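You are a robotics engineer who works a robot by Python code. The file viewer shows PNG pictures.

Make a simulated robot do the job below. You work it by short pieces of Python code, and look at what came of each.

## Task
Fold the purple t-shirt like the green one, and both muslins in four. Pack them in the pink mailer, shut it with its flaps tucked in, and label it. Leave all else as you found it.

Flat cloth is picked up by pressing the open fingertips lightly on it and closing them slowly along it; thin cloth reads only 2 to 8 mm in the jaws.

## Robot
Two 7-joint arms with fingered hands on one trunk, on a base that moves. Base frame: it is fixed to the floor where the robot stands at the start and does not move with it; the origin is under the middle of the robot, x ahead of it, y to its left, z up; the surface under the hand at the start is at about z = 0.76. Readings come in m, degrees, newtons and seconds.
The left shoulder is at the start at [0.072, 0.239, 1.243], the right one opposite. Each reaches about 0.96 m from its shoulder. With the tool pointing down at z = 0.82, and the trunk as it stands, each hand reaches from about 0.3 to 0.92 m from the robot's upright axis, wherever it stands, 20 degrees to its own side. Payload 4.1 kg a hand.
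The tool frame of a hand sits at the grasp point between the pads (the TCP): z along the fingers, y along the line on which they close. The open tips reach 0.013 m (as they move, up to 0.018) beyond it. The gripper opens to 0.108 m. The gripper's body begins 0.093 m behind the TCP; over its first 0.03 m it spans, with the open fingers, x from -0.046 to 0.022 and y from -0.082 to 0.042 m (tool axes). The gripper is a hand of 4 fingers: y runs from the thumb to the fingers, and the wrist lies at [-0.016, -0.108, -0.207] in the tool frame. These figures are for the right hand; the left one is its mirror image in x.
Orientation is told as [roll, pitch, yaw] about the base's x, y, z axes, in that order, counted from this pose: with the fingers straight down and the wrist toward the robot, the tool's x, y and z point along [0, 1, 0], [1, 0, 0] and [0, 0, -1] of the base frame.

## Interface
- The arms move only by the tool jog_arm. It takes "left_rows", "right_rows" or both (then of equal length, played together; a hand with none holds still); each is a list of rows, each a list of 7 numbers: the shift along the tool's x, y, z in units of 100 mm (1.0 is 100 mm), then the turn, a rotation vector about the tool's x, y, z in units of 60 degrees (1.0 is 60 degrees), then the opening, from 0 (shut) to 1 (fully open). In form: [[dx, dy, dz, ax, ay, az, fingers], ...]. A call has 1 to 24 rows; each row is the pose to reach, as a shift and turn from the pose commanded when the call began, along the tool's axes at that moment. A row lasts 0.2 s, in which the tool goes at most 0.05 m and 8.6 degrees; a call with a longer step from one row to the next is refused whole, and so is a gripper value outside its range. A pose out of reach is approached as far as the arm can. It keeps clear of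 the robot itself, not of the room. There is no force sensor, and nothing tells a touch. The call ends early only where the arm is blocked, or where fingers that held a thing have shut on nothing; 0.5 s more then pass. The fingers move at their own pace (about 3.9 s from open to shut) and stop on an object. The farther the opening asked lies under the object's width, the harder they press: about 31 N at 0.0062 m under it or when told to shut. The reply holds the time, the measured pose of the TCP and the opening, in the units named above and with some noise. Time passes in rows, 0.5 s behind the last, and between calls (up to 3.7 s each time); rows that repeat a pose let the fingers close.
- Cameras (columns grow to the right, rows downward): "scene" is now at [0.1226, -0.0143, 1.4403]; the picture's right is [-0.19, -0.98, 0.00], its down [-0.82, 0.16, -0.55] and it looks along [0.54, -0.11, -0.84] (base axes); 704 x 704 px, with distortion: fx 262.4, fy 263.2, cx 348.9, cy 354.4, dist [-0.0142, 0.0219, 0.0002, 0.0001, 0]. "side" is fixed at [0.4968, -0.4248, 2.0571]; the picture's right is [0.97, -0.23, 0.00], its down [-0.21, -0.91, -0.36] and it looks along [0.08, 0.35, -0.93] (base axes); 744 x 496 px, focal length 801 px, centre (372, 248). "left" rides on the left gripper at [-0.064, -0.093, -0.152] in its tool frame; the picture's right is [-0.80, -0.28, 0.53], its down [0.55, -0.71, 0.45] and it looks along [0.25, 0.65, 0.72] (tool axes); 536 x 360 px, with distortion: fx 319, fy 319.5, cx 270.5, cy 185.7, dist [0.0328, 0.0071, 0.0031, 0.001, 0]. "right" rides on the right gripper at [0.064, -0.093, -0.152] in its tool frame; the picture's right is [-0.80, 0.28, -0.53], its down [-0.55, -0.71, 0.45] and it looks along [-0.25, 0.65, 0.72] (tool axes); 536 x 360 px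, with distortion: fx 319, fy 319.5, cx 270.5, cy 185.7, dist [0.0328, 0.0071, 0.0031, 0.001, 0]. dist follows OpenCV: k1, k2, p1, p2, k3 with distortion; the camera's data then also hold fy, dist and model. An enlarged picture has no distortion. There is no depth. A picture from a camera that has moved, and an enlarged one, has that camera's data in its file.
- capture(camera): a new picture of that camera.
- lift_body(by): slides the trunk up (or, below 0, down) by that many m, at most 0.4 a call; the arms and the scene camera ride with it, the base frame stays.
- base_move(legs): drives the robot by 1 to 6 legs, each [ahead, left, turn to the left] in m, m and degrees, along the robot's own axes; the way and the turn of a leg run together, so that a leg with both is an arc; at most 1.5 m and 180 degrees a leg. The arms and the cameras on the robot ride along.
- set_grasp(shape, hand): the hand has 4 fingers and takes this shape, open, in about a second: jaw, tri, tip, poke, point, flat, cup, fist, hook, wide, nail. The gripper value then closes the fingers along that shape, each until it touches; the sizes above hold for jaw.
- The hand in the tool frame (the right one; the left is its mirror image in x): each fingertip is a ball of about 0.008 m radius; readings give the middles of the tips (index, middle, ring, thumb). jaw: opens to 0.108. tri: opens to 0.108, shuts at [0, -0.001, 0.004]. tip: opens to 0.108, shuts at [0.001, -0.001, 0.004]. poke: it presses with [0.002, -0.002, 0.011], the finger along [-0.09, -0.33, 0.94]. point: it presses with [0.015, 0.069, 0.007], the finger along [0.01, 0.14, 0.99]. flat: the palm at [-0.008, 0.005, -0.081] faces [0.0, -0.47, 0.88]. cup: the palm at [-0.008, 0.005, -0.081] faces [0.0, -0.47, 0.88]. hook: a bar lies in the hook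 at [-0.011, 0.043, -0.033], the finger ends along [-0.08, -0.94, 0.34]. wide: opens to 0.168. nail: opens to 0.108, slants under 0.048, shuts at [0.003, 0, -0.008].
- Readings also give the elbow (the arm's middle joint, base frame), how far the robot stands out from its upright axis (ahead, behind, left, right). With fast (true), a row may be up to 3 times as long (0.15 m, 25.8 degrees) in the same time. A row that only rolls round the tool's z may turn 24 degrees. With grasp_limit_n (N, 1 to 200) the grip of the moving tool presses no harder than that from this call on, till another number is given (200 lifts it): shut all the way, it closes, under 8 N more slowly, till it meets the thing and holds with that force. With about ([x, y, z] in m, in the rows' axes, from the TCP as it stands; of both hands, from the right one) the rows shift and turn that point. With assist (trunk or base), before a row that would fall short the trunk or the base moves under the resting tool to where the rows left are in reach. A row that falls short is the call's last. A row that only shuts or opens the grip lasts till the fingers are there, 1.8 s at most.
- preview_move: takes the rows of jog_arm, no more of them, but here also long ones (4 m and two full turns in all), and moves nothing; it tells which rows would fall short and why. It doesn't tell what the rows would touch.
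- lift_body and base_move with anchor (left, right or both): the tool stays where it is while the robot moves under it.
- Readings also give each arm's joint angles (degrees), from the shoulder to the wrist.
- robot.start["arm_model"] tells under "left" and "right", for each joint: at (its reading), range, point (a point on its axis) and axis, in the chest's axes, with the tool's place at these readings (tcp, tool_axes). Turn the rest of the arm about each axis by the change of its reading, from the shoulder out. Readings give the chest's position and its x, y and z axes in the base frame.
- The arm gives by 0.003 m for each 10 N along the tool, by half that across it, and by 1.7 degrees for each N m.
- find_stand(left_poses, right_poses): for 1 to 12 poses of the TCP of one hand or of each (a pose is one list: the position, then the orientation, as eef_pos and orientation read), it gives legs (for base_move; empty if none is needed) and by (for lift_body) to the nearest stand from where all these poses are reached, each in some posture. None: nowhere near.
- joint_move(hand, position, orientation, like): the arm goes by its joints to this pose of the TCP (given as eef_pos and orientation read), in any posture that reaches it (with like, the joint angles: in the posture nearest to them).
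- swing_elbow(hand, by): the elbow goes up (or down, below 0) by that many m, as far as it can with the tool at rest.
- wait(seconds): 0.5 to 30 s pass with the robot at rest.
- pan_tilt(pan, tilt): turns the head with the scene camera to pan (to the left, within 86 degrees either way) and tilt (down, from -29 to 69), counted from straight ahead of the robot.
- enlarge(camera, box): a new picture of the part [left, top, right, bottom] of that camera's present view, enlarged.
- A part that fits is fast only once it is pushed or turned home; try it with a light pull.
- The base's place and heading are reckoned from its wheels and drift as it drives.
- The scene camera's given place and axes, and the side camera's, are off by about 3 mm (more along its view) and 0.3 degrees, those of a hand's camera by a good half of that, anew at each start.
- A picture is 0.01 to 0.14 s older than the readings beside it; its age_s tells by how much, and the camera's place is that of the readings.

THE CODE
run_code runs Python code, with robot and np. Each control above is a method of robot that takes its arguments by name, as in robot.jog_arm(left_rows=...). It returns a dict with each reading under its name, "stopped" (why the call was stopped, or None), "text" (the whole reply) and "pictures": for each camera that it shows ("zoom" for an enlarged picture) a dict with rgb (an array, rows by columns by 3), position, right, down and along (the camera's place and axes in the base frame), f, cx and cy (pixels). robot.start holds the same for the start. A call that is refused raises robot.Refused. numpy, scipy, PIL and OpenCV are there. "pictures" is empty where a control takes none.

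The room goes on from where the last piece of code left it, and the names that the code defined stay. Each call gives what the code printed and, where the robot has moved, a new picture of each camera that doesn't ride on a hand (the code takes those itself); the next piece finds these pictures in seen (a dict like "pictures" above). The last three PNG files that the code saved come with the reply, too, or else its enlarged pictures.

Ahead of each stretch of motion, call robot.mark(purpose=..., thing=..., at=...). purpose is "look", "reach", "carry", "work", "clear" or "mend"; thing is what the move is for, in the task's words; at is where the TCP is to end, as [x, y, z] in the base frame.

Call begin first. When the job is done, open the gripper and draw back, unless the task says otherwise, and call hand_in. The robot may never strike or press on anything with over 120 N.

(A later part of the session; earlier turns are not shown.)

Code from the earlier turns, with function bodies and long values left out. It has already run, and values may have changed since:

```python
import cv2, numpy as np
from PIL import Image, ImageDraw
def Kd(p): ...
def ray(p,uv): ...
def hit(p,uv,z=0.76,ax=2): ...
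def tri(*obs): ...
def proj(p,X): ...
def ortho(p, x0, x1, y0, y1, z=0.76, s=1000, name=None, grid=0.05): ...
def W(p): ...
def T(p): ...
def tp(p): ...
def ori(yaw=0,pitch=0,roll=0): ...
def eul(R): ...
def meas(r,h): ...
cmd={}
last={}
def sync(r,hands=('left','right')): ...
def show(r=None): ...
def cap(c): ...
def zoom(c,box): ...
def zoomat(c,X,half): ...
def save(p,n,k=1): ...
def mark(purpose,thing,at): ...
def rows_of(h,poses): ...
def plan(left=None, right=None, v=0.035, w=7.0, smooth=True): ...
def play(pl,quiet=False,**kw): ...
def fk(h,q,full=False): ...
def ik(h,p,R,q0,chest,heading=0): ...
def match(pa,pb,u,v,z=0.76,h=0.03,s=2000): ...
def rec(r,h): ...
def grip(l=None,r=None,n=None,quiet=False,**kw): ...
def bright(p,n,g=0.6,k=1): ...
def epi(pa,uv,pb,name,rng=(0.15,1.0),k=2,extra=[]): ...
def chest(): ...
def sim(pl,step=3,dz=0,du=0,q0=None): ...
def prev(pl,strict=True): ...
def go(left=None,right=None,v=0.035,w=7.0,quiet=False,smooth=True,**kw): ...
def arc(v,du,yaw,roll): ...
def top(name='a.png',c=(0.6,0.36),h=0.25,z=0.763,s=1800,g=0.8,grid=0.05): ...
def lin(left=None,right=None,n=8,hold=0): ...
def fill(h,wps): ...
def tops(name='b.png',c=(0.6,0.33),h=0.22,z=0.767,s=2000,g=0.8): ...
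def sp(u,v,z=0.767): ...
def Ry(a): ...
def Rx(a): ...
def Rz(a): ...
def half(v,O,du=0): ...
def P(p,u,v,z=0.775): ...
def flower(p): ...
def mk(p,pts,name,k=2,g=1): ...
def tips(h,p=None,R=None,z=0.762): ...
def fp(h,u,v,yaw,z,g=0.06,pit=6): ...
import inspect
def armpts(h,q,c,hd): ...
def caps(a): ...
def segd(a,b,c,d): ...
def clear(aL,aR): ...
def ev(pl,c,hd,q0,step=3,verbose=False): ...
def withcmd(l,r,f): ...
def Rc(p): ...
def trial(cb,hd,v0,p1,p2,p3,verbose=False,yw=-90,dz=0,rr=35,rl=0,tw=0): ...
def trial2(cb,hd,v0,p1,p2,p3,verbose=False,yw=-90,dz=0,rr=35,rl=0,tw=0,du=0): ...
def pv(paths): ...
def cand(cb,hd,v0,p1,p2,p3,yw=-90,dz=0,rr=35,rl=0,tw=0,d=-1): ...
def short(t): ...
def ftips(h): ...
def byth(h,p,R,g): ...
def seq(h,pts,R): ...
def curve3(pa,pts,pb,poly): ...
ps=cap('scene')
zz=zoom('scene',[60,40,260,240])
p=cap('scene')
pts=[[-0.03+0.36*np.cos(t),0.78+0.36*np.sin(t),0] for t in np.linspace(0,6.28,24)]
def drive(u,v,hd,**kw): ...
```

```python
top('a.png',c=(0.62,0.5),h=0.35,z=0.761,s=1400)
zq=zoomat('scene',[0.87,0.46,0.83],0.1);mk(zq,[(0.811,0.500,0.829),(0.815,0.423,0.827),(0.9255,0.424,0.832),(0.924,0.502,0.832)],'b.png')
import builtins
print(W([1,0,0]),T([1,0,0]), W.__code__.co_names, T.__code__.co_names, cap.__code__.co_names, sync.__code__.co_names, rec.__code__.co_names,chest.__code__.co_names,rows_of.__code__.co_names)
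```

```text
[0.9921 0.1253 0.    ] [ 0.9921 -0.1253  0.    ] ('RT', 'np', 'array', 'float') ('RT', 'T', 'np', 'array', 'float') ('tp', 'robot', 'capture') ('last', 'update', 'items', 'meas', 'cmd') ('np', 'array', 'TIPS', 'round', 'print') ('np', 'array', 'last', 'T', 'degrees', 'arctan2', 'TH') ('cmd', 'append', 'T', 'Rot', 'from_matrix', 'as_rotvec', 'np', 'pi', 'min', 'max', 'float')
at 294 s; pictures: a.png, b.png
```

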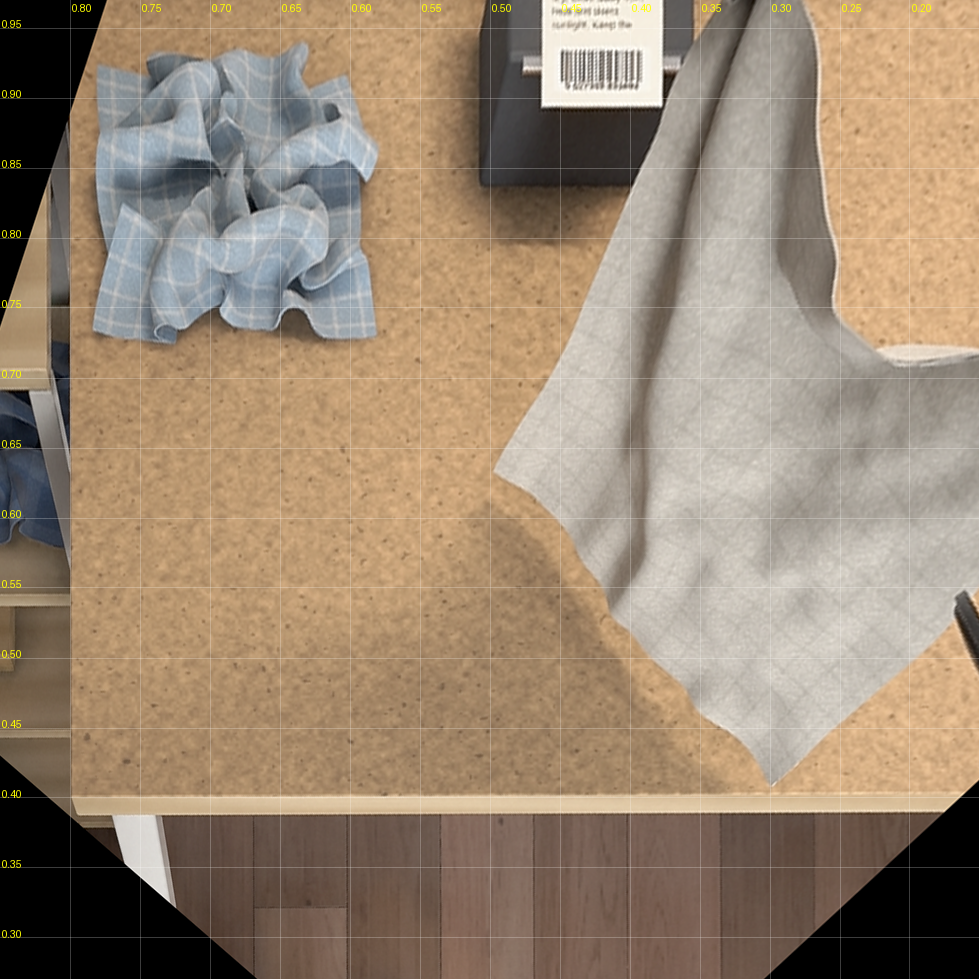

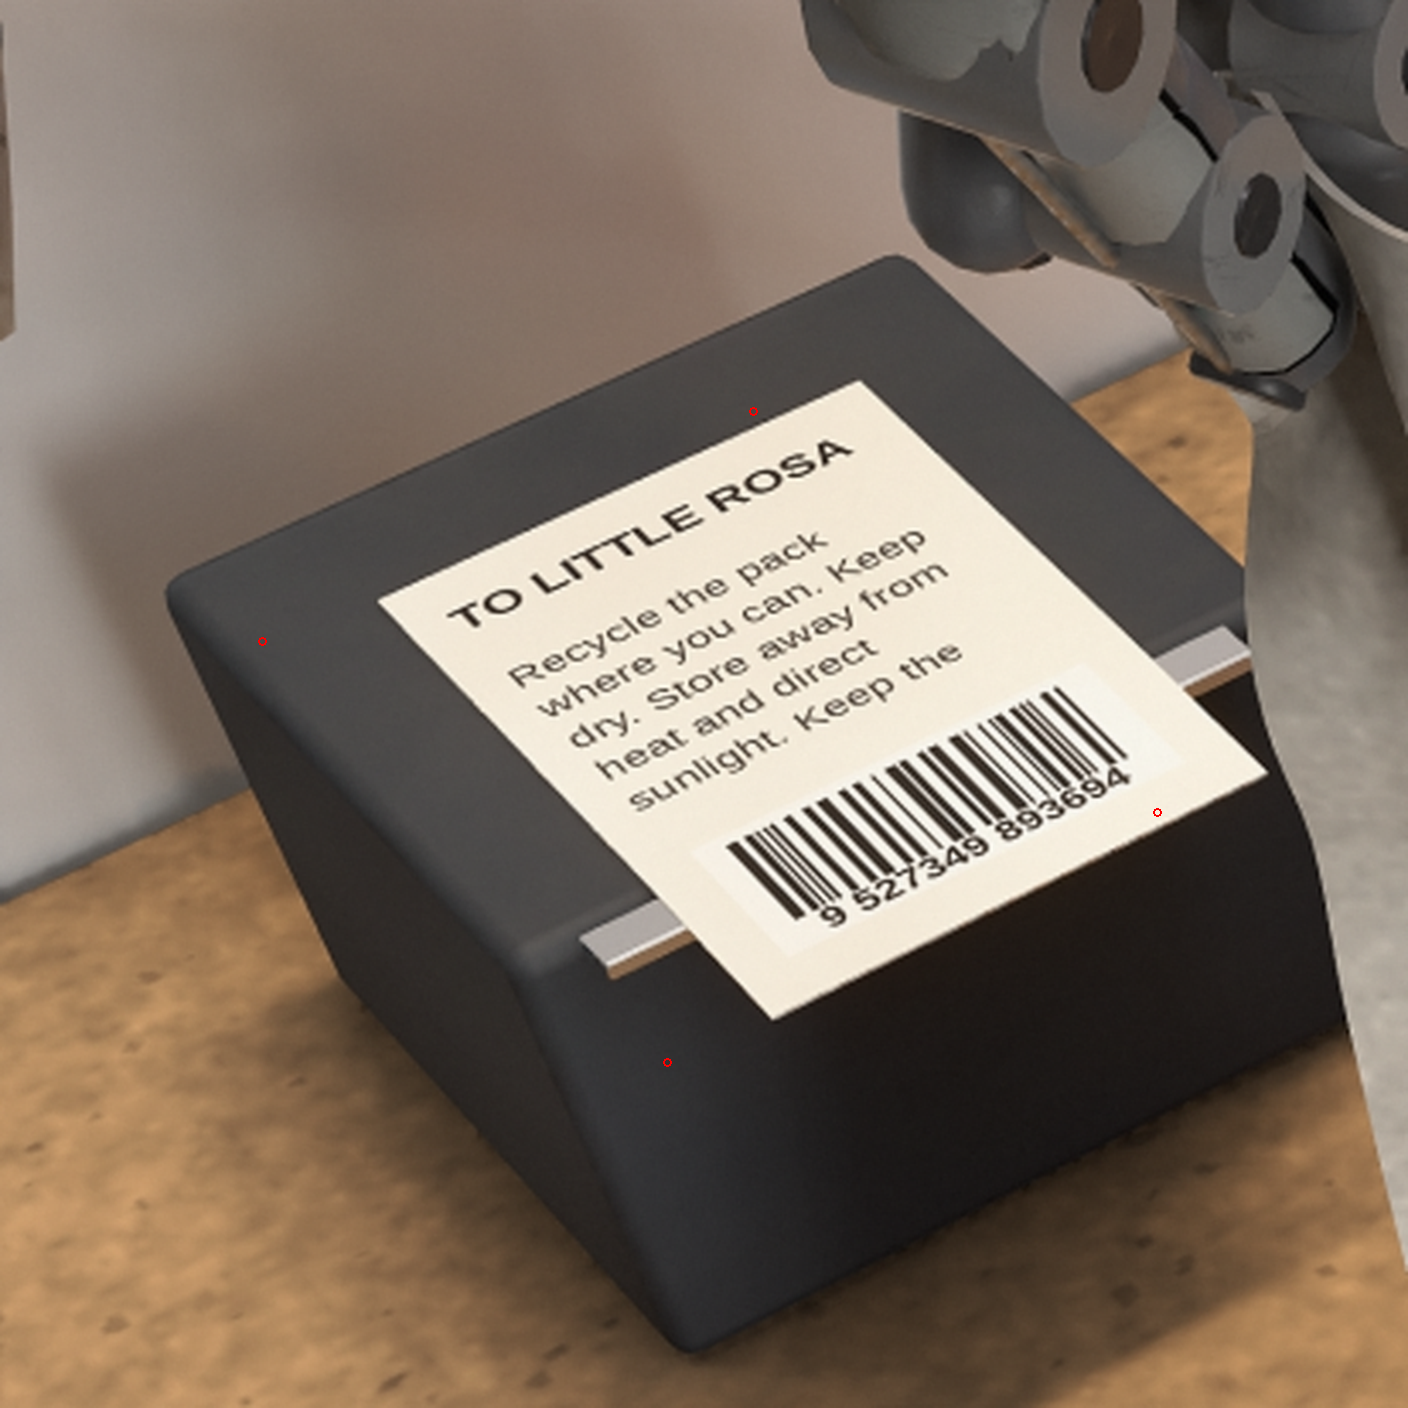

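```python
def pair(uR,sep,vz,rr=15,rl=0):
    L=[([uR+sep,v,z],ori(-90,p,rl)) for v,z,p in vz];R=[([uR,v,z],ori(-90,p,rr)) for v,z,p in vz];return L,R
L,Rr=pair(0.393,0.259,[(0.515,1.058,-5),(0.48,1.035,0),(0.40,0.975,0),(0.32,0.91,0),(0.28,0.885,0)])
pl=plan(left=L,right=Rr,v=[0.025,0.02,0.025,0.025,0.02])
print(len(pl['left']),max(np.linalg.norm(a[0]-b[0]) for a,b in zip(pl['left'],pl['right'])))
prev(pl)
mark('work','grey muslin',Rr[-1][0]);r=play(pl)
print(T(np.array(last['left_elbow'])))
top('a.png',c=(0.53,0.38),h=0.22,z=0.762,s=1800);tops('b.png',c=(0.53,0.33),h=0.22,z=0.762,s=1800)
```

```text
23 0.259
left p [0.6521 0.2801 0.8849] rpy [  0.    0.2 -90.2] err_mm [ 0.1  0.1 -0.1] w 0.0 q [74.8, 45.1, -88.4, 67.8, 95.8, -32.1, -4.1]
right p [0.3932 0.2804 0.8851] rpy [ 15.1   0.1 -90.2] err_mm [0.2 0.4 0.1] w 0.0 q [81.5, 26.4, -101.5, 103.1, 41.7, -84.0, 151.4]
[0.5556 0.6958 1.215 ]
at 300 s; pictures: scene, side, a.png, b.png
```

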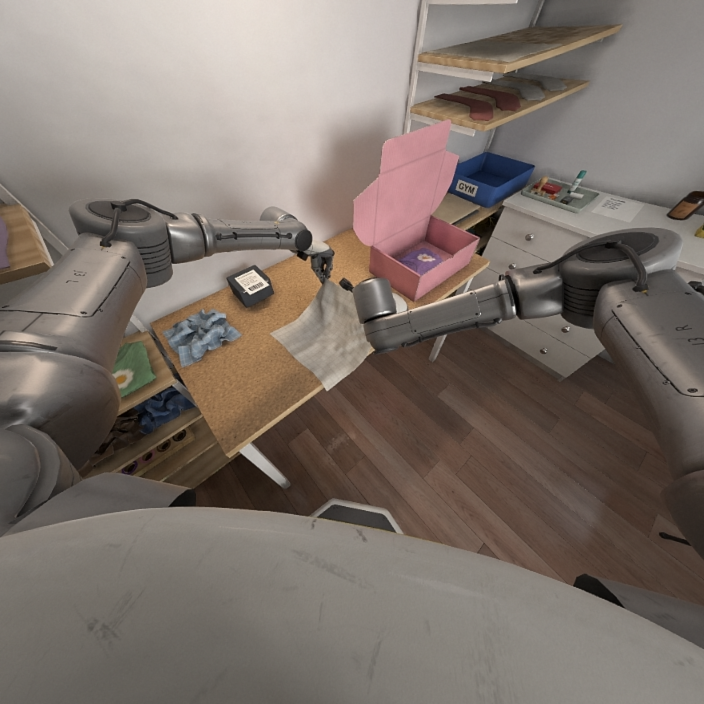

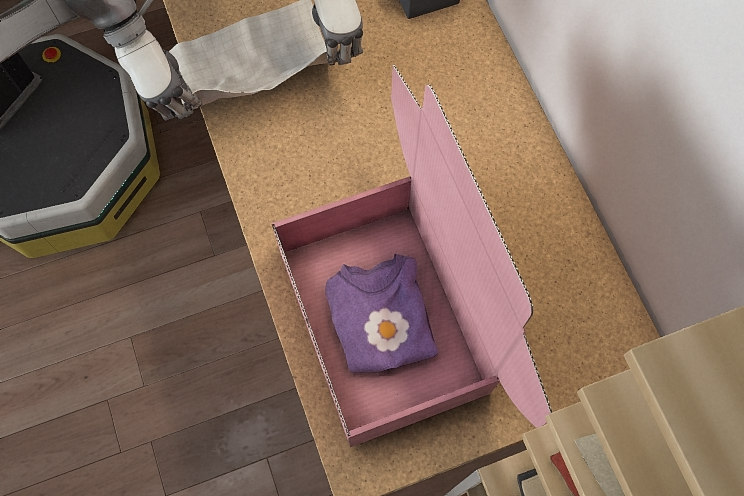

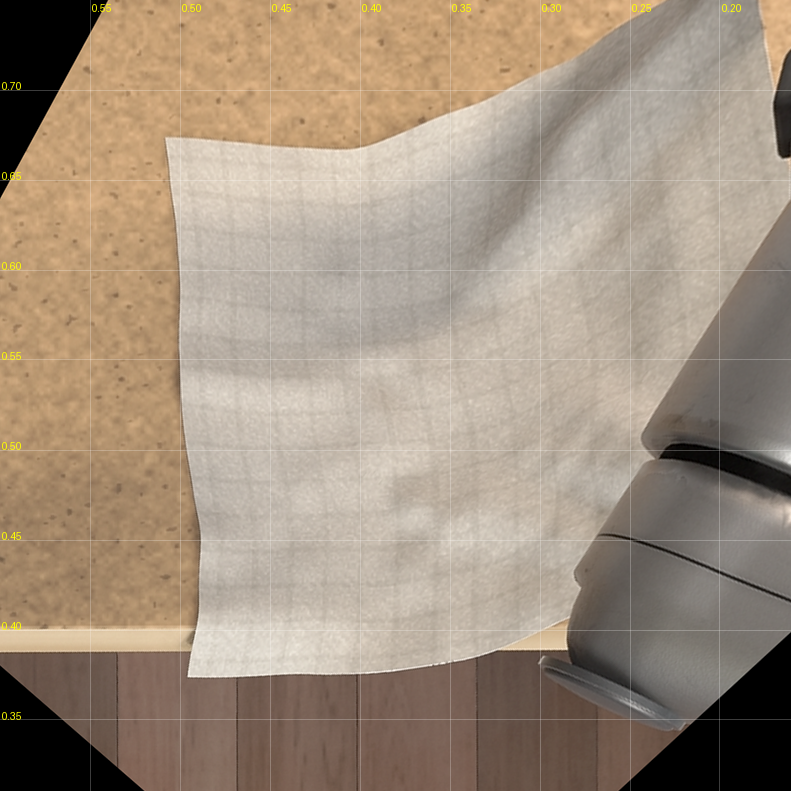

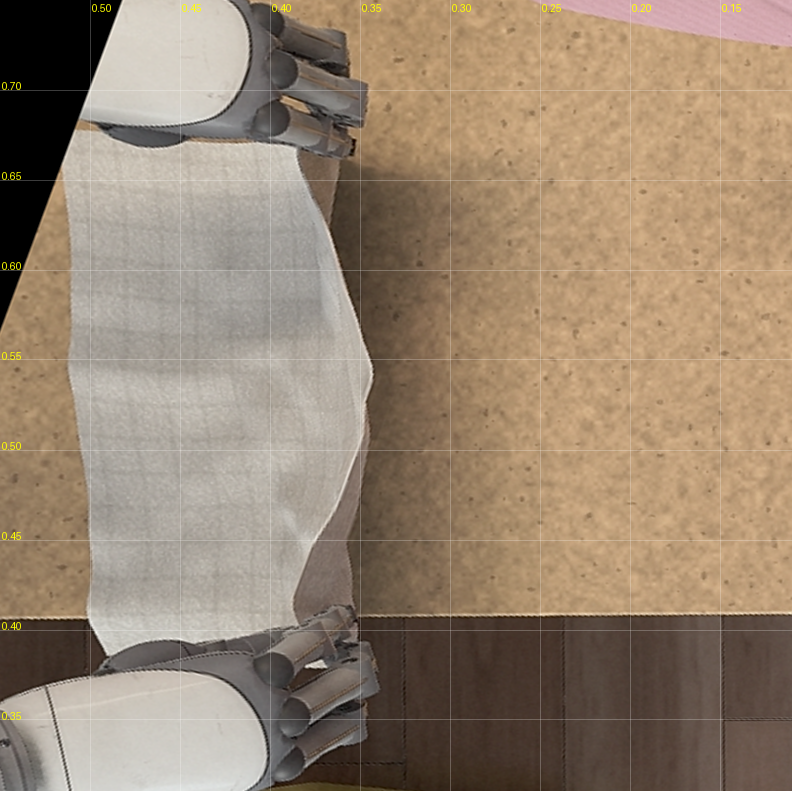

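```python
vz=[(0.34,0.882,-5),(0.40,0.858,-14),(0.45,0.818,-24),(0.476,0.784,-28)]
L=[([0.653+0.005*k,v+0.008*k,z],ori(-90-3*k,p,0)) for (v,z,p),k in zip(vz,(0.3,0.6,0.9,1))]
Rr=[([0.393,v-0.008*k,z+0.001],ori(-90-2*k,p,15)) for (v,z,p),k in zip(vz,(0.3,0.6,0.9,1))]
pl=plan(left=L,right=Rr,v=0.022);prev(pl)
mark('work','grey muslin',Rr[-1][0]);r=play(pl)
top('a.png',c=(0.53,0.42),h=0.22,z=0.764,s=1800);tops('b.png',c=(0.53,0.38),h=0.22,z=0.764,s=1800)
Image.fromarray(np.vstack([cap('left')['rgb'],cap('right')['rgb']])).resize((804,1080)).save('l.png')
```

```text
left p [0.6581 0.4839 0.7843] rpy [  0.  -27.7 -92.7] err_mm [ 0.1 -0.1  0.3] w 0.0 q [23.6, 59.6, -39.5, 87.0, 117.8, -20.8, -61.1]
right p [0.393  0.4687 0.7853] rpy [ 15.2 -28.  -92.2] err_mm [0.  0.7 0.3] w 0.0 q [69.5, -9.9, -116.9, 83.1, 32.3, -116.1, 166.6]
at 304 s; pictures: scene, side, a.png, b.png, l.png
```

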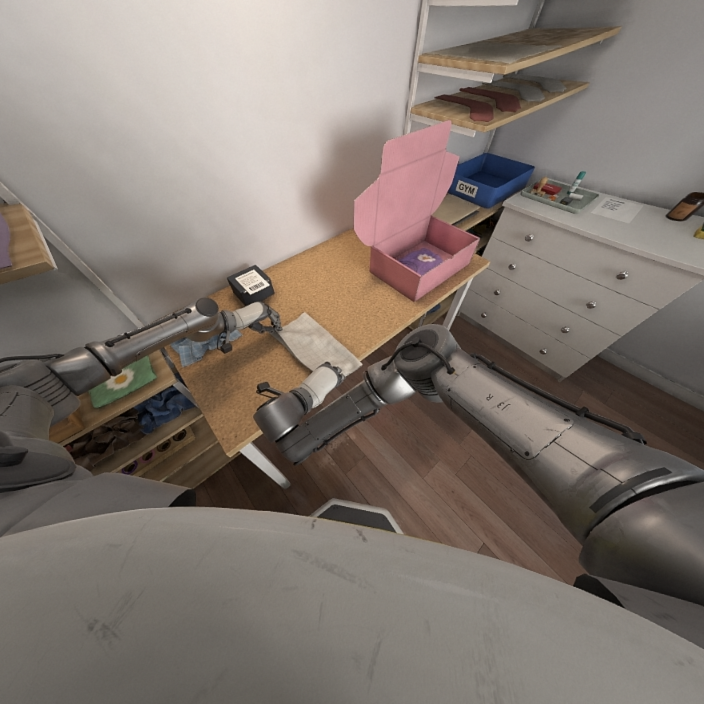

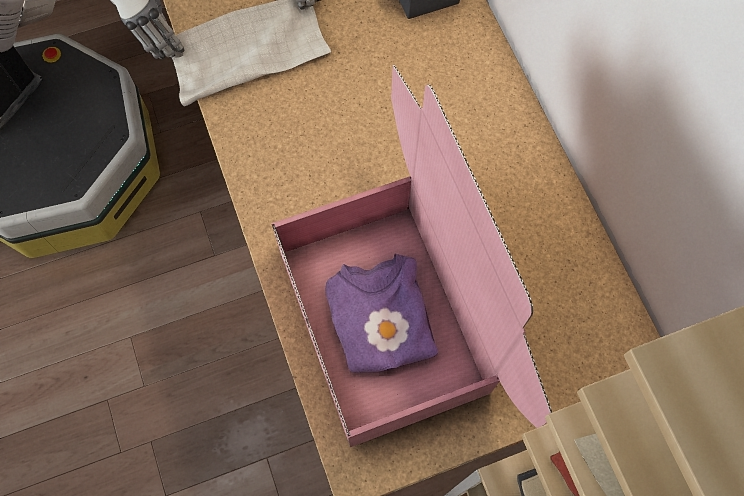

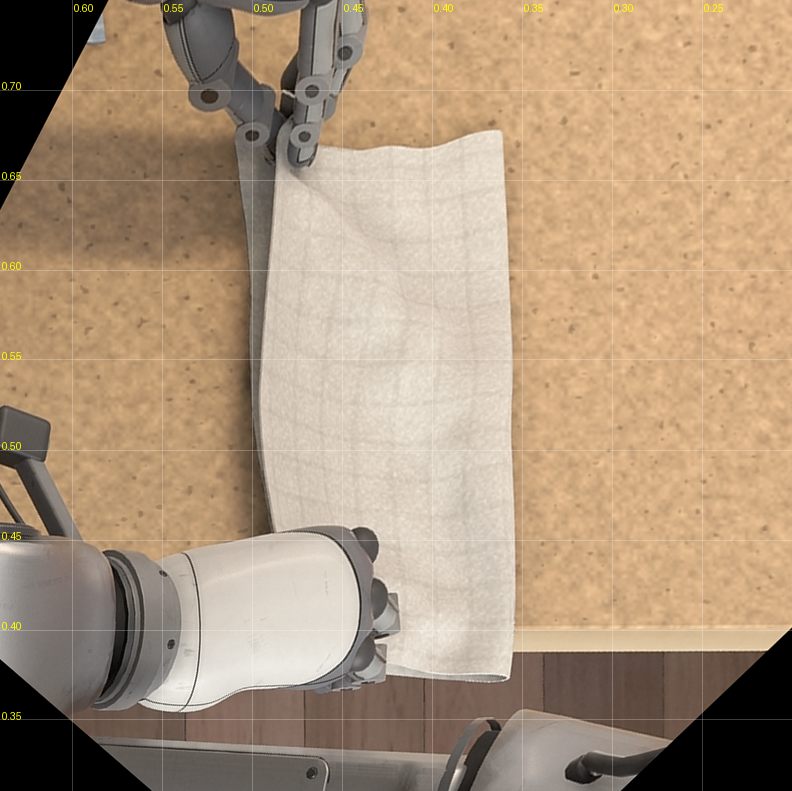

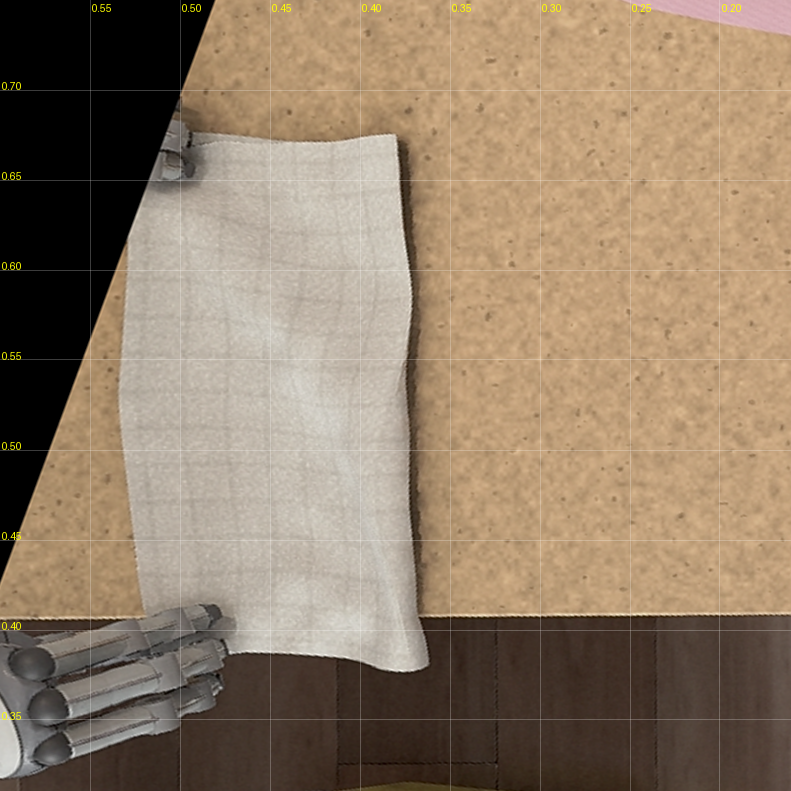

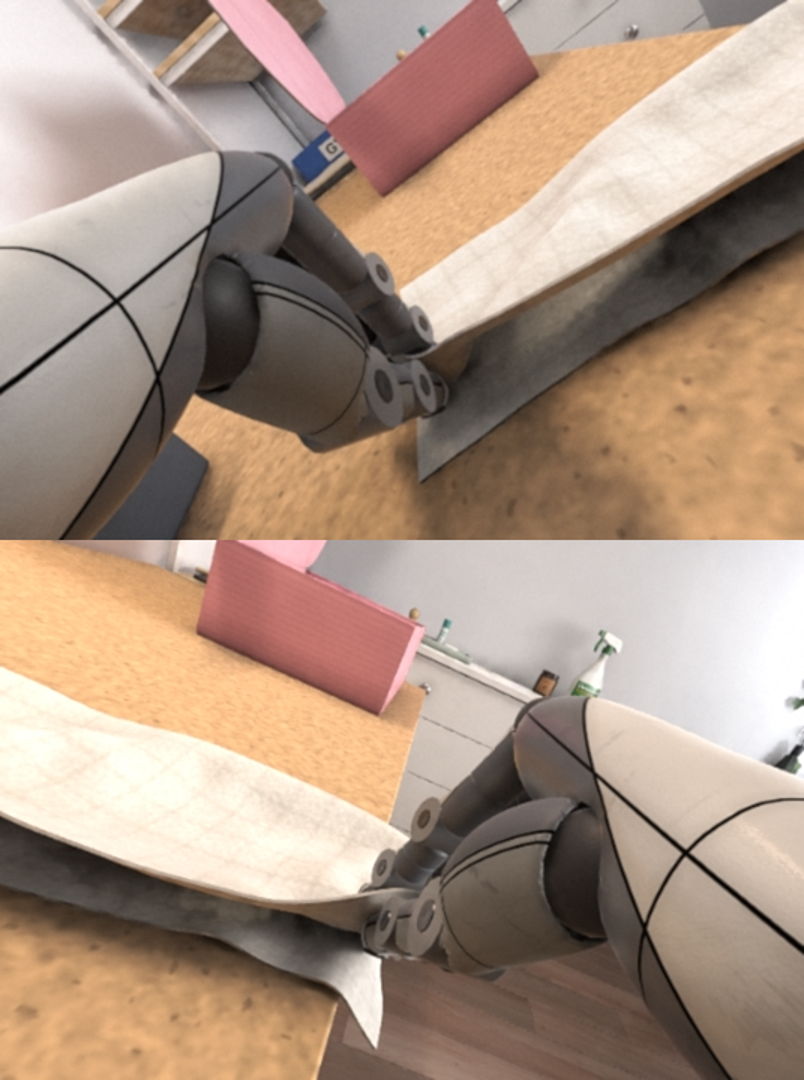

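```python
pL=cmd['left'][0].copy();pR=cmd['right'][0].copy()
def rel(p,y,ro,du=0):
    return [(p+[0,-0.007,-0.001],ori(y,-28,ro),0.0),(p+[0,-0.007,0.0],ori(y,-28,ro),0.16),(p+[du,0.028,0.005],ori(y,-22,ro),0.22),(p+[du,0.045,0.07],ori(y+15,-10,ro),0.3)]
pl=plan(left=rel(pL,-93,0),right=rel(pR,-92,15),v=[0.005,0.01,0.009,0.025]);prev(pl)
mark('clear','grey muslin',pl['right'][-1][0]);r=play(pl)
top('a.png',c=(0.53,0.42),h=0.22,z=0.764,s=1800);tops('b.png',c=(0.53,0.38),h=0.22,z=0.764,s=1800)
Image.fromarray(np.vstack([cap('left')['rgb'],cap('right')['rgb']])).resize((804,1080)).save('l.png')
```

```text
left p [0.6572 0.5288 0.8543] rpy [  0.  -10.2 -77.9] err_mm [-0.8 -0.2  0.3] w 0.0333 q [91.7, 70.3, -132.9, 105.2, 148.1, 15.8, -41.1]
right p [0.3927 0.5135 0.8555] rpy [ 14.9  -9.8 -77. ] err_mm [-0.3  0.5  0.5] w 0.0291 q [71.1, 2.2, -102.4, 106.6, 26.3, -109.9, 153.9]
at 307 s; pictures: scene, side, a.png, b.png, l.png
```

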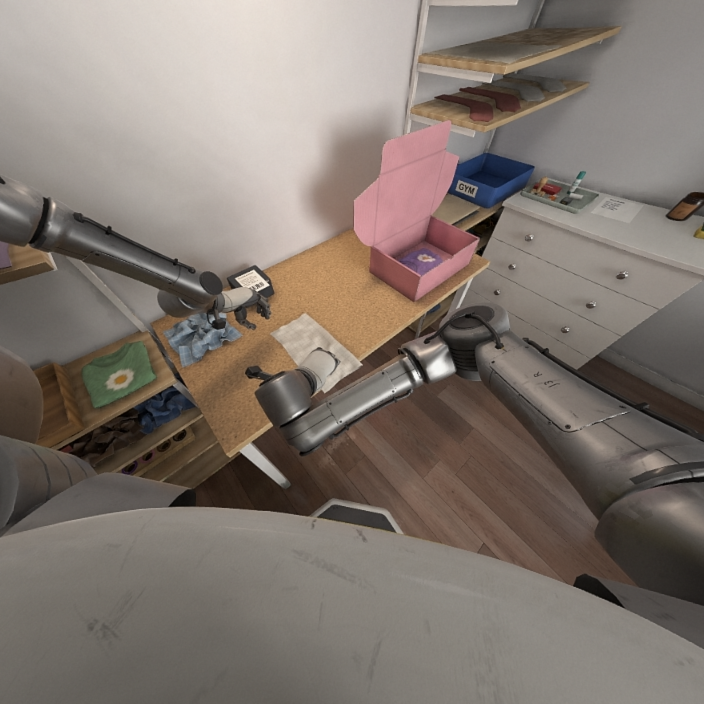

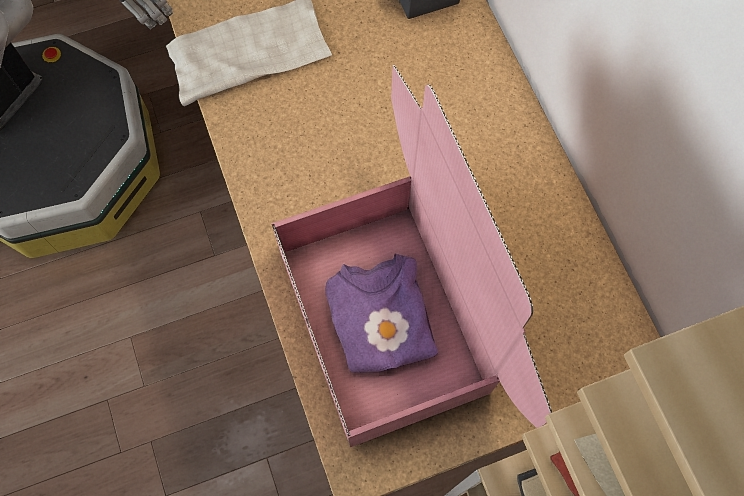

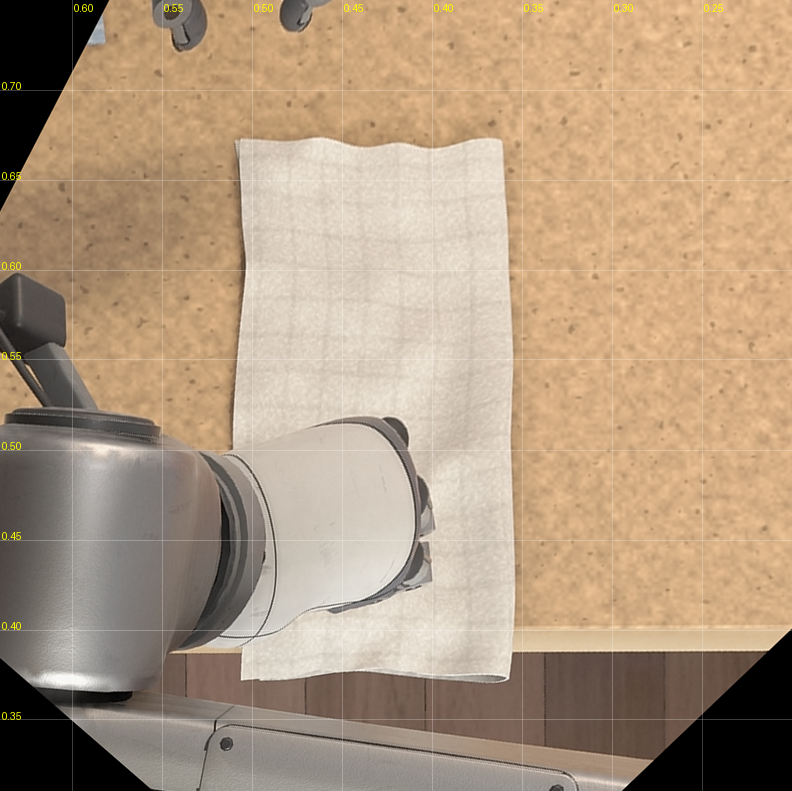

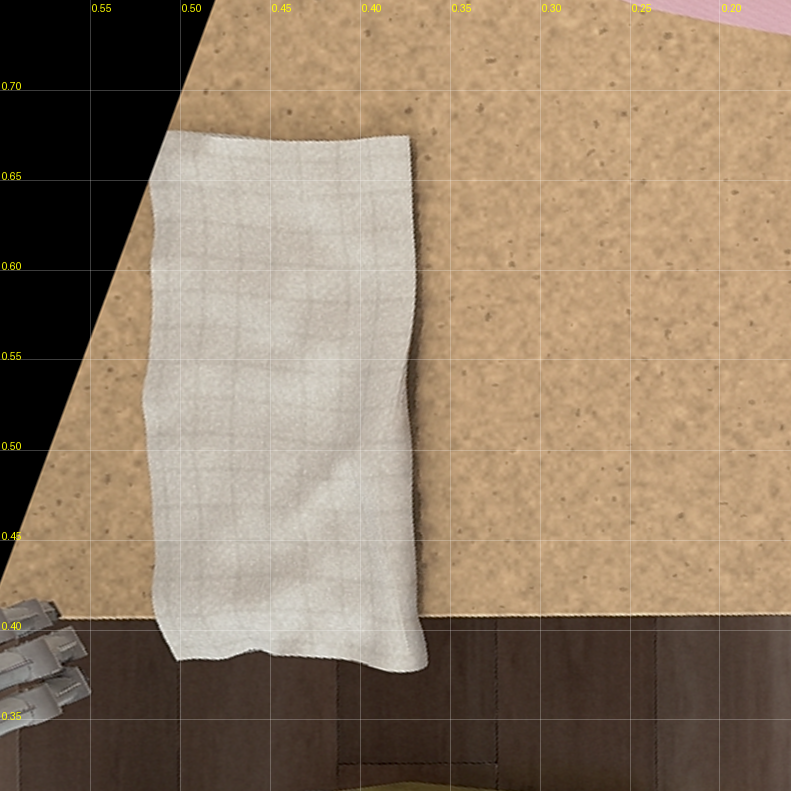

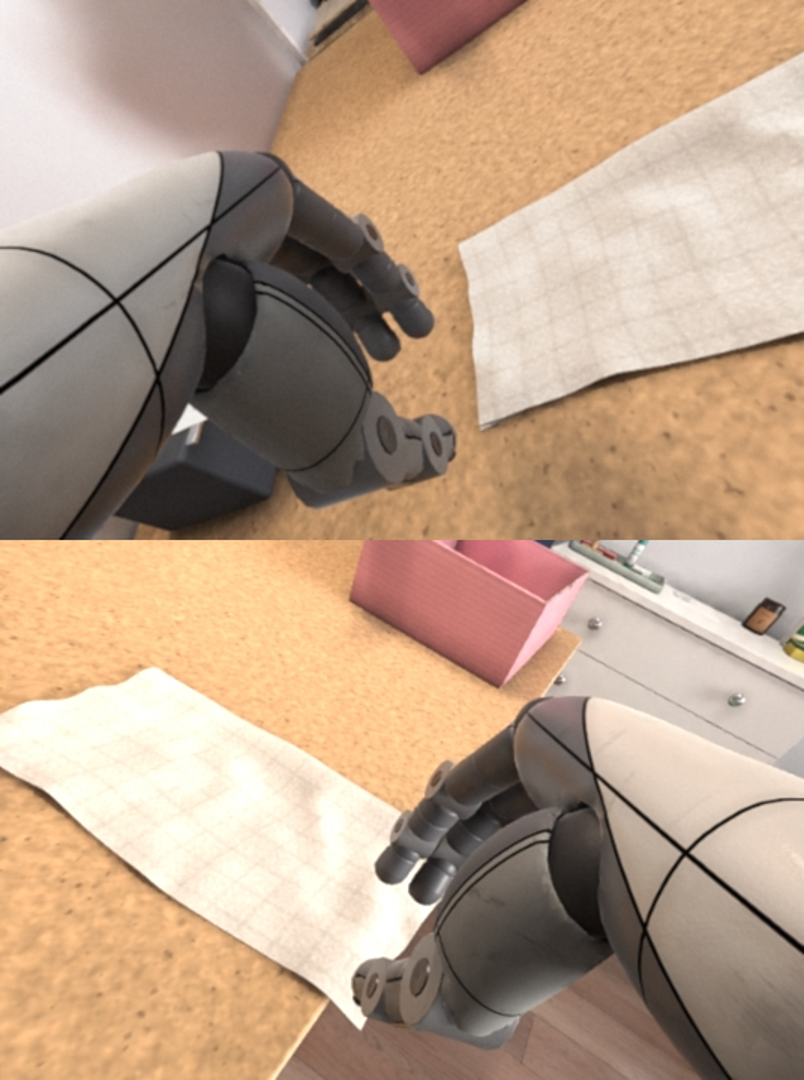

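```python
mark('reach','grey muslin',[0.365,0.52,0.855])
r=drive(-0.10,0.36,0);show()
robot.pan_tilt(pan=0,tilt=54)
top('a.png',c=(0.53,0.52),h=0.3,z=0.762,s=1500)
zs=zoomat('side',[0.39,0.44,0.76],0.075); bright(zs,'b.png',0.8)
zl=zoomat('scene',[0.39,0.44,0.76],0.09); bright(zl,'c.png',0.8)
```

```text
None (array([-0.0917,  0.3754,  1.2429]), np.float64(2.1116086385258592))
left p [0.5142 0.7756 0.8538] rpy [ -0.1 -10.2 -24.9] err_mm [0. 0. 0.] w 0.0333 q [91.6, 70.4, -132.8, 105.2, 148.0, 15.7, -41.1]
right p [0.3674 0.555  0.8556] rpy [ 14.9  -9.9 -23.9] err_mm [0. 0. 0.] w 0.0291 q [71.1, 2.1, -102.4, 106.5, 26.3, -109.9, 153.9]
at 311 s; pictures: scene, side, a.png, b.png, c.png
```

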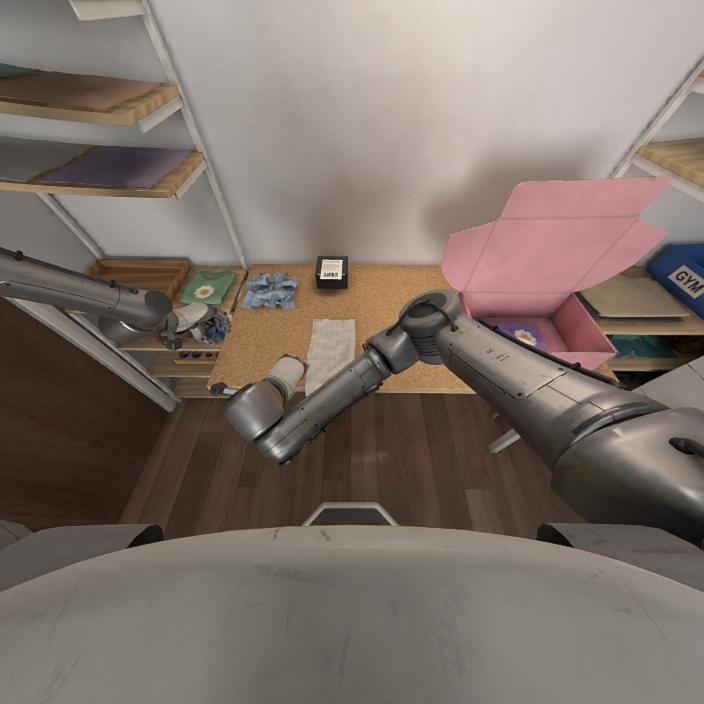

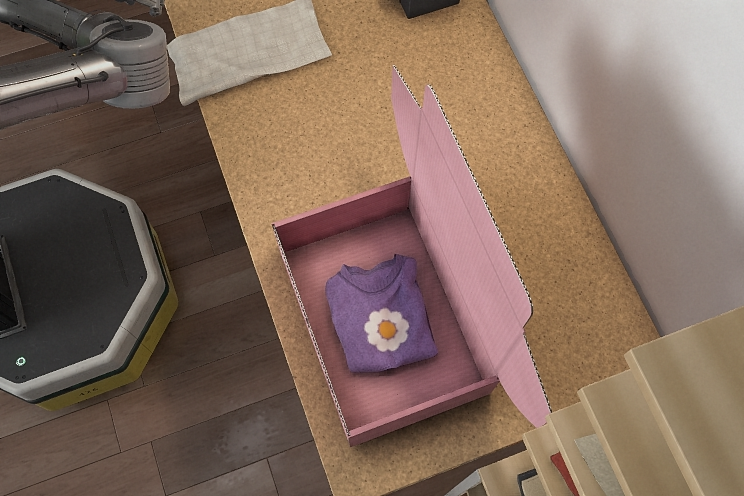

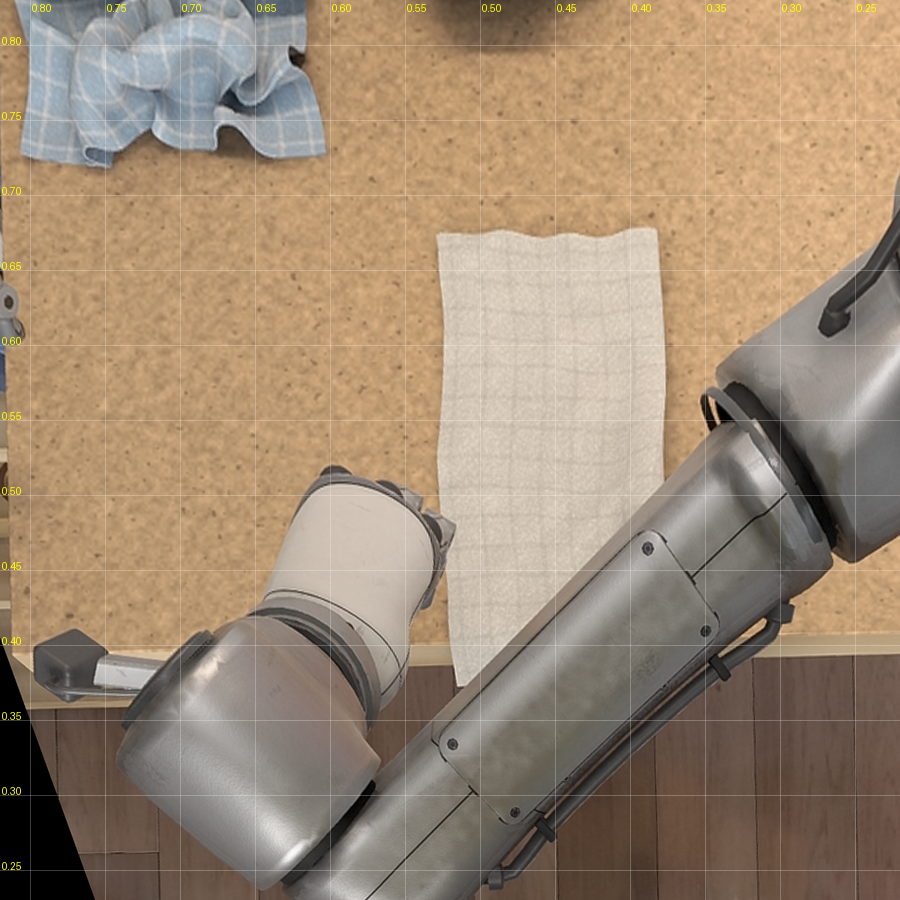

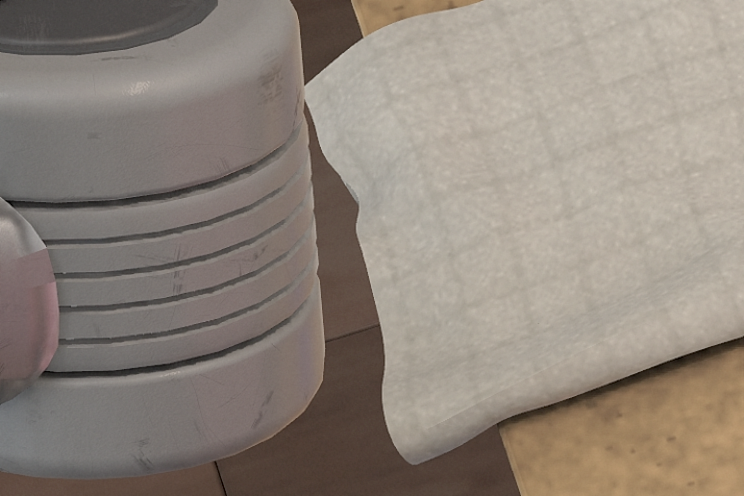

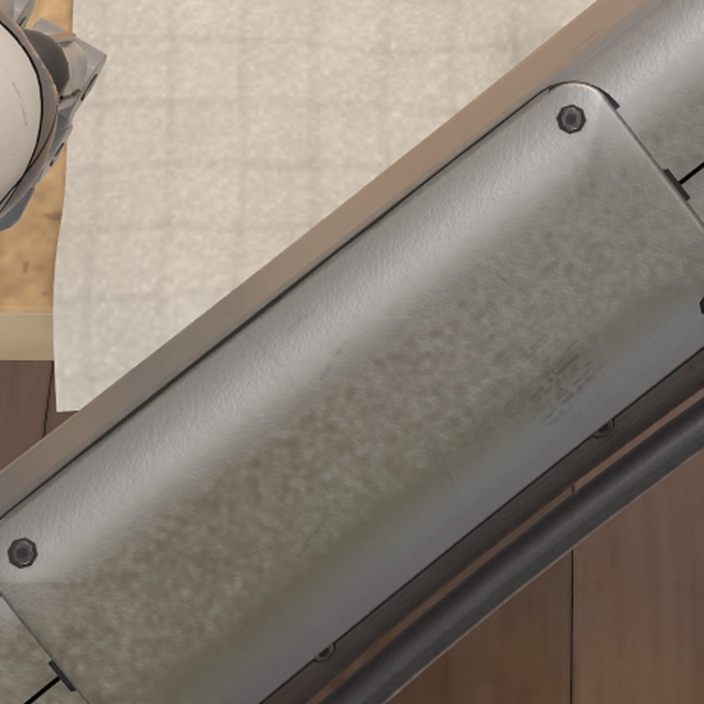

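```python
import cv2
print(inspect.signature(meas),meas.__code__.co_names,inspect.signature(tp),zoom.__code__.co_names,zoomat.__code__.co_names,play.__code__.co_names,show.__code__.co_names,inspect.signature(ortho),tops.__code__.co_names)
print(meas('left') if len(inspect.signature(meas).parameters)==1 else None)
```

```text
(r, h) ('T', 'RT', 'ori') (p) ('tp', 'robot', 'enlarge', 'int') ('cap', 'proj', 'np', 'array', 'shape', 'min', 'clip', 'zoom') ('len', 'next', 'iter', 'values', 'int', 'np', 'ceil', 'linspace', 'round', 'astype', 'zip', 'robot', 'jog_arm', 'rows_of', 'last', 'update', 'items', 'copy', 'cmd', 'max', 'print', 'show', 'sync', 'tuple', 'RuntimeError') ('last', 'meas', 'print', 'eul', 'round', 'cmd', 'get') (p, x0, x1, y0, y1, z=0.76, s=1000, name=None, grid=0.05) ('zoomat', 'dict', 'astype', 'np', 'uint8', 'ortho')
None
at 311 s; pictures: none, as the robot has not moved
```

```python
DR=dict(R=np.eye(3),t=np.zeros(3),th=0.0)
if '_meas0' not in globals():
    _meas0,_cap0,_zoom0,_chest0,_mark0=meas,cap,zoom,chest,mark
def DP(p): return DR['R']@np.array(p,float)+DR['t']
def meas(r,h):
    o=list(_meas0(r,h));o[0]=DP(o[0]);o[1]=DR['R']@o[1];return type(_meas0(r,h))(o)
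def _dp(p):
    p=dict(p);p['position']=DP(p['position'])
    for k in('right','down','along'): p[k]=DR['R']@np.array(p[k],float)
    return p
def cap(c): p=_cap0(c);return p if c=='side' else _dp(p)
def zoom(c,box): p=_zoom0(c,box);return p if c=='side' else _dp(p)
def chest(): c,h=_chest0();return DP(c),h+DR['th']
def mark(purpose,thing,at): return _mark0(purpose,thing,DR['R'].T@(np.array(at,float)-DR['t']))
def orth(p,u0,u1,v0,v1,z,s):
    U,V=np.meshgrid(u1-np.arange(int((u1-u0)*s))/s,v1-np.arange(int((v1-v0)*s))/s,indexing='ij')
    X=np.stack([U,V,np.full_like(U,z)],-1).reshape(-1,3);uv=np.array(proj(p,X)).reshape(U.shape+(2,)).astype(np.float32)
    return cv2.remap(p['rgb'],uv[...,0],uv[...,1],cv2.INTER_CUBIC)
def register(centres,apply=True,s=1500,h=0.05,m=0.035):
    A=[];B=[]
    for cu,cv_ in centres:
        a=orth(zoomat('scene',[cu,cv_,0.761],h*1.5),cu-h,cu+h,cv_-h,cv_+h,0.761,s)
        b=orth(zoomat('side',[cu,cv_,0.761],(h+m)*1.3),cu-h-m,cu+h+m,cv_-h-m,cv_+h+m,0.761,s)
        f=lambda x:(lambda g:cv2.GaussianBlur(g,(0,0),1.5)-cv2.GaussianBlur(g,(0,0),8))(x.astype(np.float32).mean(2))
        c=cv2.matchTemplate(f(b),f(a),cv2.TM_CCOEFF_NORMED);_,mx,_,loc=cv2.minMaxLoc(c)
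        d=np.array([m-loc[1]/s,m-loc[0]/s]);print((cu,cv_),round(mx,2),d.round(4))
        if mx>0.35: A.append([cu,cv_]);B.append(np.array([cu,cv_])+d)
    if len(A)<2: print('too few');return
    A=np.array(A);B=np.array(B);a=A-A.mean(0);b=B-B.mean(0)
    th=np.degrees(np.arctan2((a[:,0]*b[:,1]-a[:,1]*b[:,0]).sum(),(a*b).sum()));R=Rz(th);t=np.r_[B.mean(0),0]-R@np.r_[A.mean(0),0]
    print('th',round(th,2),'shift',(B-A).mean(0).round(4))
    if apply: setdrift(R,t,th)
def setdrift(R,t,th):
    DR['t']=R@DR['t']+t;DR['R']=R@DR['R'];DR['th']+=th
    for hh in cmd: cmd[hh][0]=R@cmd[hh][0]+t;cmd[hh][1]=R@cmd[hh][1]
register([(0.92,0.30),(0.78,0.33),(0.93,0.2),(0.60,0.45),(0.74,0.42),(0.80,0.22)],apply=False)
save(cap('side'),'a.png') if False else Image.new('RGB',(8,8)).save('a.png')
```

```text
(0.92, 0.3) 0.91 [-0.0003 -0.0143]
(0.78, 0.33) 0.67 [ 0.001  -0.0117]
(0.93, 0.2) 0.91 [-0.003  -0.0137]
(0.6, 0.45) 0.62 [ 0.001 -0.007]
(0.74, 0.42) 0.91 [ 0.003  -0.0117]
(0.8, 0.22) 0.15 [-0.0017 -0.013 ]
th -1.14 shift [ 0.0003 -0.0117]
at 311 s; pictures: a.png
```

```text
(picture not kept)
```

```python
register([(0.92,0.30),(0.78,0.33),(0.93,0.2),(0.60,0.45),(0.74,0.42)])
zl=_dp(zl)
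print(tri((zl,(57,411)),(zs,(303,87))),hit(zl,(54,315),0.762),hit(zs,(362,38),0.762),hit(zs,(498,424),0.764),[hit(zs,(412,463),z).round(4) for z in(0.755,0.765)],hit(zs,(357,200),0.755),hit(zs,(383,370),0.76))
show();print(chest())
RL=ori(0,-72,-18);RR=ori(0,-72,18)
L=[([0.40,0.68,0.85],ori(-15,-35,-6),0.45),([0.345,0.55,0.79],ori(-4,-62,-15),0.55),byth('left',[0.355,0.510,0.726],RL,0.55),byth('left',[0.391,0.500,0.724],RL,0.55)]
Rr=[([0.345,0.45,0.85],ori(-10,-35,15),0.45),([0.335,0.37,0.80],ori(0,-62,18),0.55),byth('right',[0.355,0.373,0.732],RR,0.55),byth('right',[0.391,0.384,0.732],RR,0.55)]
pl=plan(left=L,right=Rr);print(prev(pl,False))
print(ev(pl,chest()[0],chest()[1],{h:last[h+'_joint angles'] for h in pl},3,True)[:3])
Image.new('RGB',(8,8)).save('a.png')
```

```text
(0.92, 0.3) 0.91 [-0.0003 -0.0143]
(0.78, 0.33) 0.67 [ 0.001  -0.0117]
(0.93, 0.2) 0.91 [-0.003  -0.0137]
(0.6, 0.45) 0.62 [ 0.001 -0.007]
(0.74, 0.42) 0.91 [ 0.003  -0.0117]
th -1.14 shift [ 0.0003 -0.0117]
(array([0.3837, 0.5143, 0.747 ]), np.float64(0.0003351345210268174)) [0.4032 0.5151 0.762 ] [0.4062 0.5142 0.762 ] [0.4081 0.3666 0.764 ] [array([0.3802, 0.3685, 0.755 ]), array([0.3806, 0.362 , 0.765 ])] [0.3891 0.4633 0.755 ] [0.3808 0.3991 0.76  ]
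left p [0.5232 0.7694 0.8538] rpy [ -0.1 -10.2 -26. ] err_mm [0. 0. 0.] w 0.0333 q [91.6, 70.4, -132.8, 105.2, 148.0, 15.7, -41.1]
right p [0.3721 0.5518 0.8556] rpy [ 14.9  -9.9 -25. ] err_mm [0. 0. 0.] w 0.0291 q [71.1, 2.1, -102.4, 106.5, 26.3, -109.9, 153.9]
(array([-0.0905,  0.3814,  1.2429]), np.float64(0.9724861485087142))
right hand would fall short: row 5, 6, 7, 8, 9, 10, 11, 12, 13, 14 (row 5: joint 6, 7 at its end (1 is at the shoulder); short by 0.012 m and 3.0 degrees; another posture of the arm reaches the last pose; with assist the robot looks for a place from which the rows are in reach)
left fingertips at the last pose, as now bent (base frame): [[0.34, 0.54, 0.782], [0.342, 0.558, 0.78], [0.341, 0.577, 0.78], [0.325, 0.548, 0.735]]
right fingertips at the last pose, as now bent (base frame): [[0.354, 0.446, 0.789], [0.361, 0.429, 0.789], [0.365, 0.411, 0.788], [0.342, 0.434, 0.744]]
False
0 [  90.   71. -132.  107.  148.   19.  -41.] [  71.    3. -104.  108.   25. -110.  154.] [0. 0.] cl 0.13 elL [0.23 0.91 1.33] elR [0.34 0.24 1.1 ]
3 [  77.   76. -127.  125.  138.   47.  -43.] [  83.    2. -126.  118.   22. -114.  171.] [0. 0.] cl 0.13 elL [0.2  0.94 1.29] elR [0.36 0.26 1.16]
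6 [  57.   67. -121.  131.  122.   77.  -47.] [  49.   18. -118.  109.  -37. -114.  131.] [0. 0.] cl 0.12 elL [0.2  0.93 1.18] elR [0.28 0.1  0.99]
9 [  41.   49. -117.  119.  104.   97.  -53.] [  47.   21. -130.   95.  -55. -114.  139.] [0. 0.] cl 0.10 elL [0.2  0.87 1.05] elR [0.27 0.07 0.99]
12 [  37.   35. -113.  100.   99.  102.  -50.] [  46.   16. -130.   74.  -57. -112.  148.] [0. 0.] cl 0.04 elL [0.2  0.8  0.98] elR [0.26 0.1  0.97]
13 [  38.   34. -112.   98.  100.  101.  -50.] [  46.   16. -130.   73.  -56. -111.  149.] [0. 0.] cl 0.03 elL [0.2  0.79 0.98] elR [0.26 0.1  0.97]
(np.float64(0.467345601775707), np.float64(0.03376090534213189), np.float64(1.0000000000000142))
at 311 s; pictures: scene, side, a.png
```

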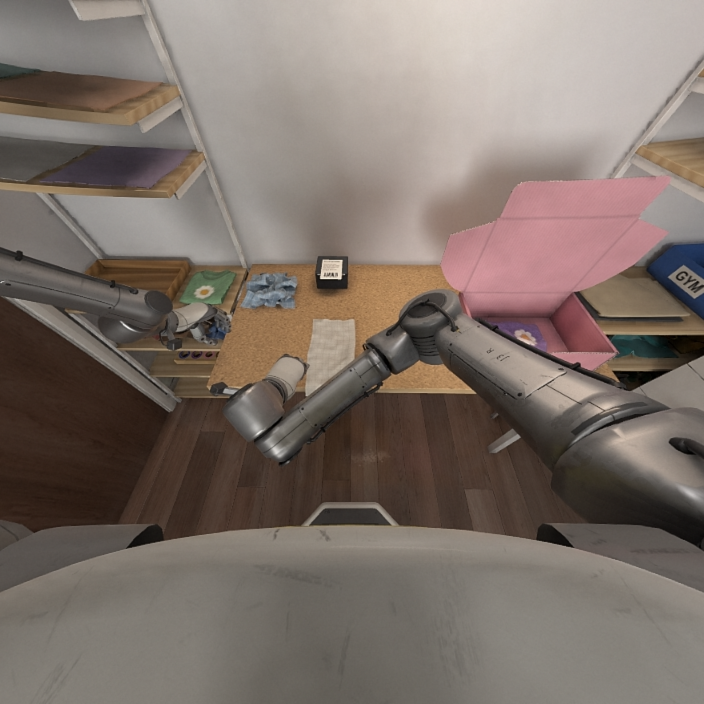

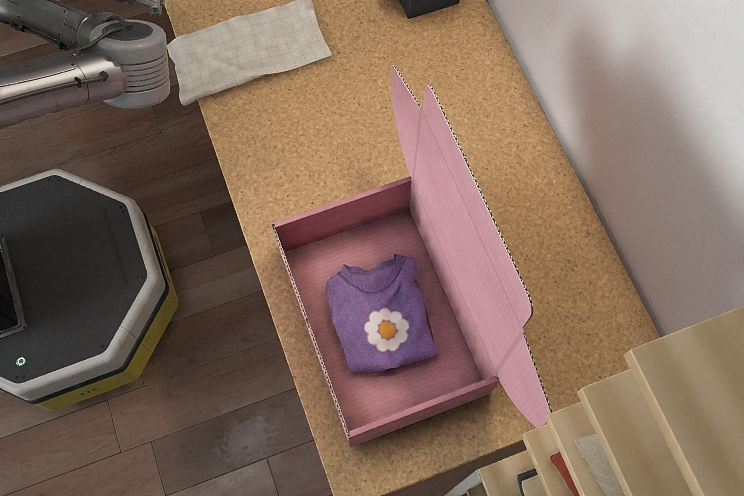

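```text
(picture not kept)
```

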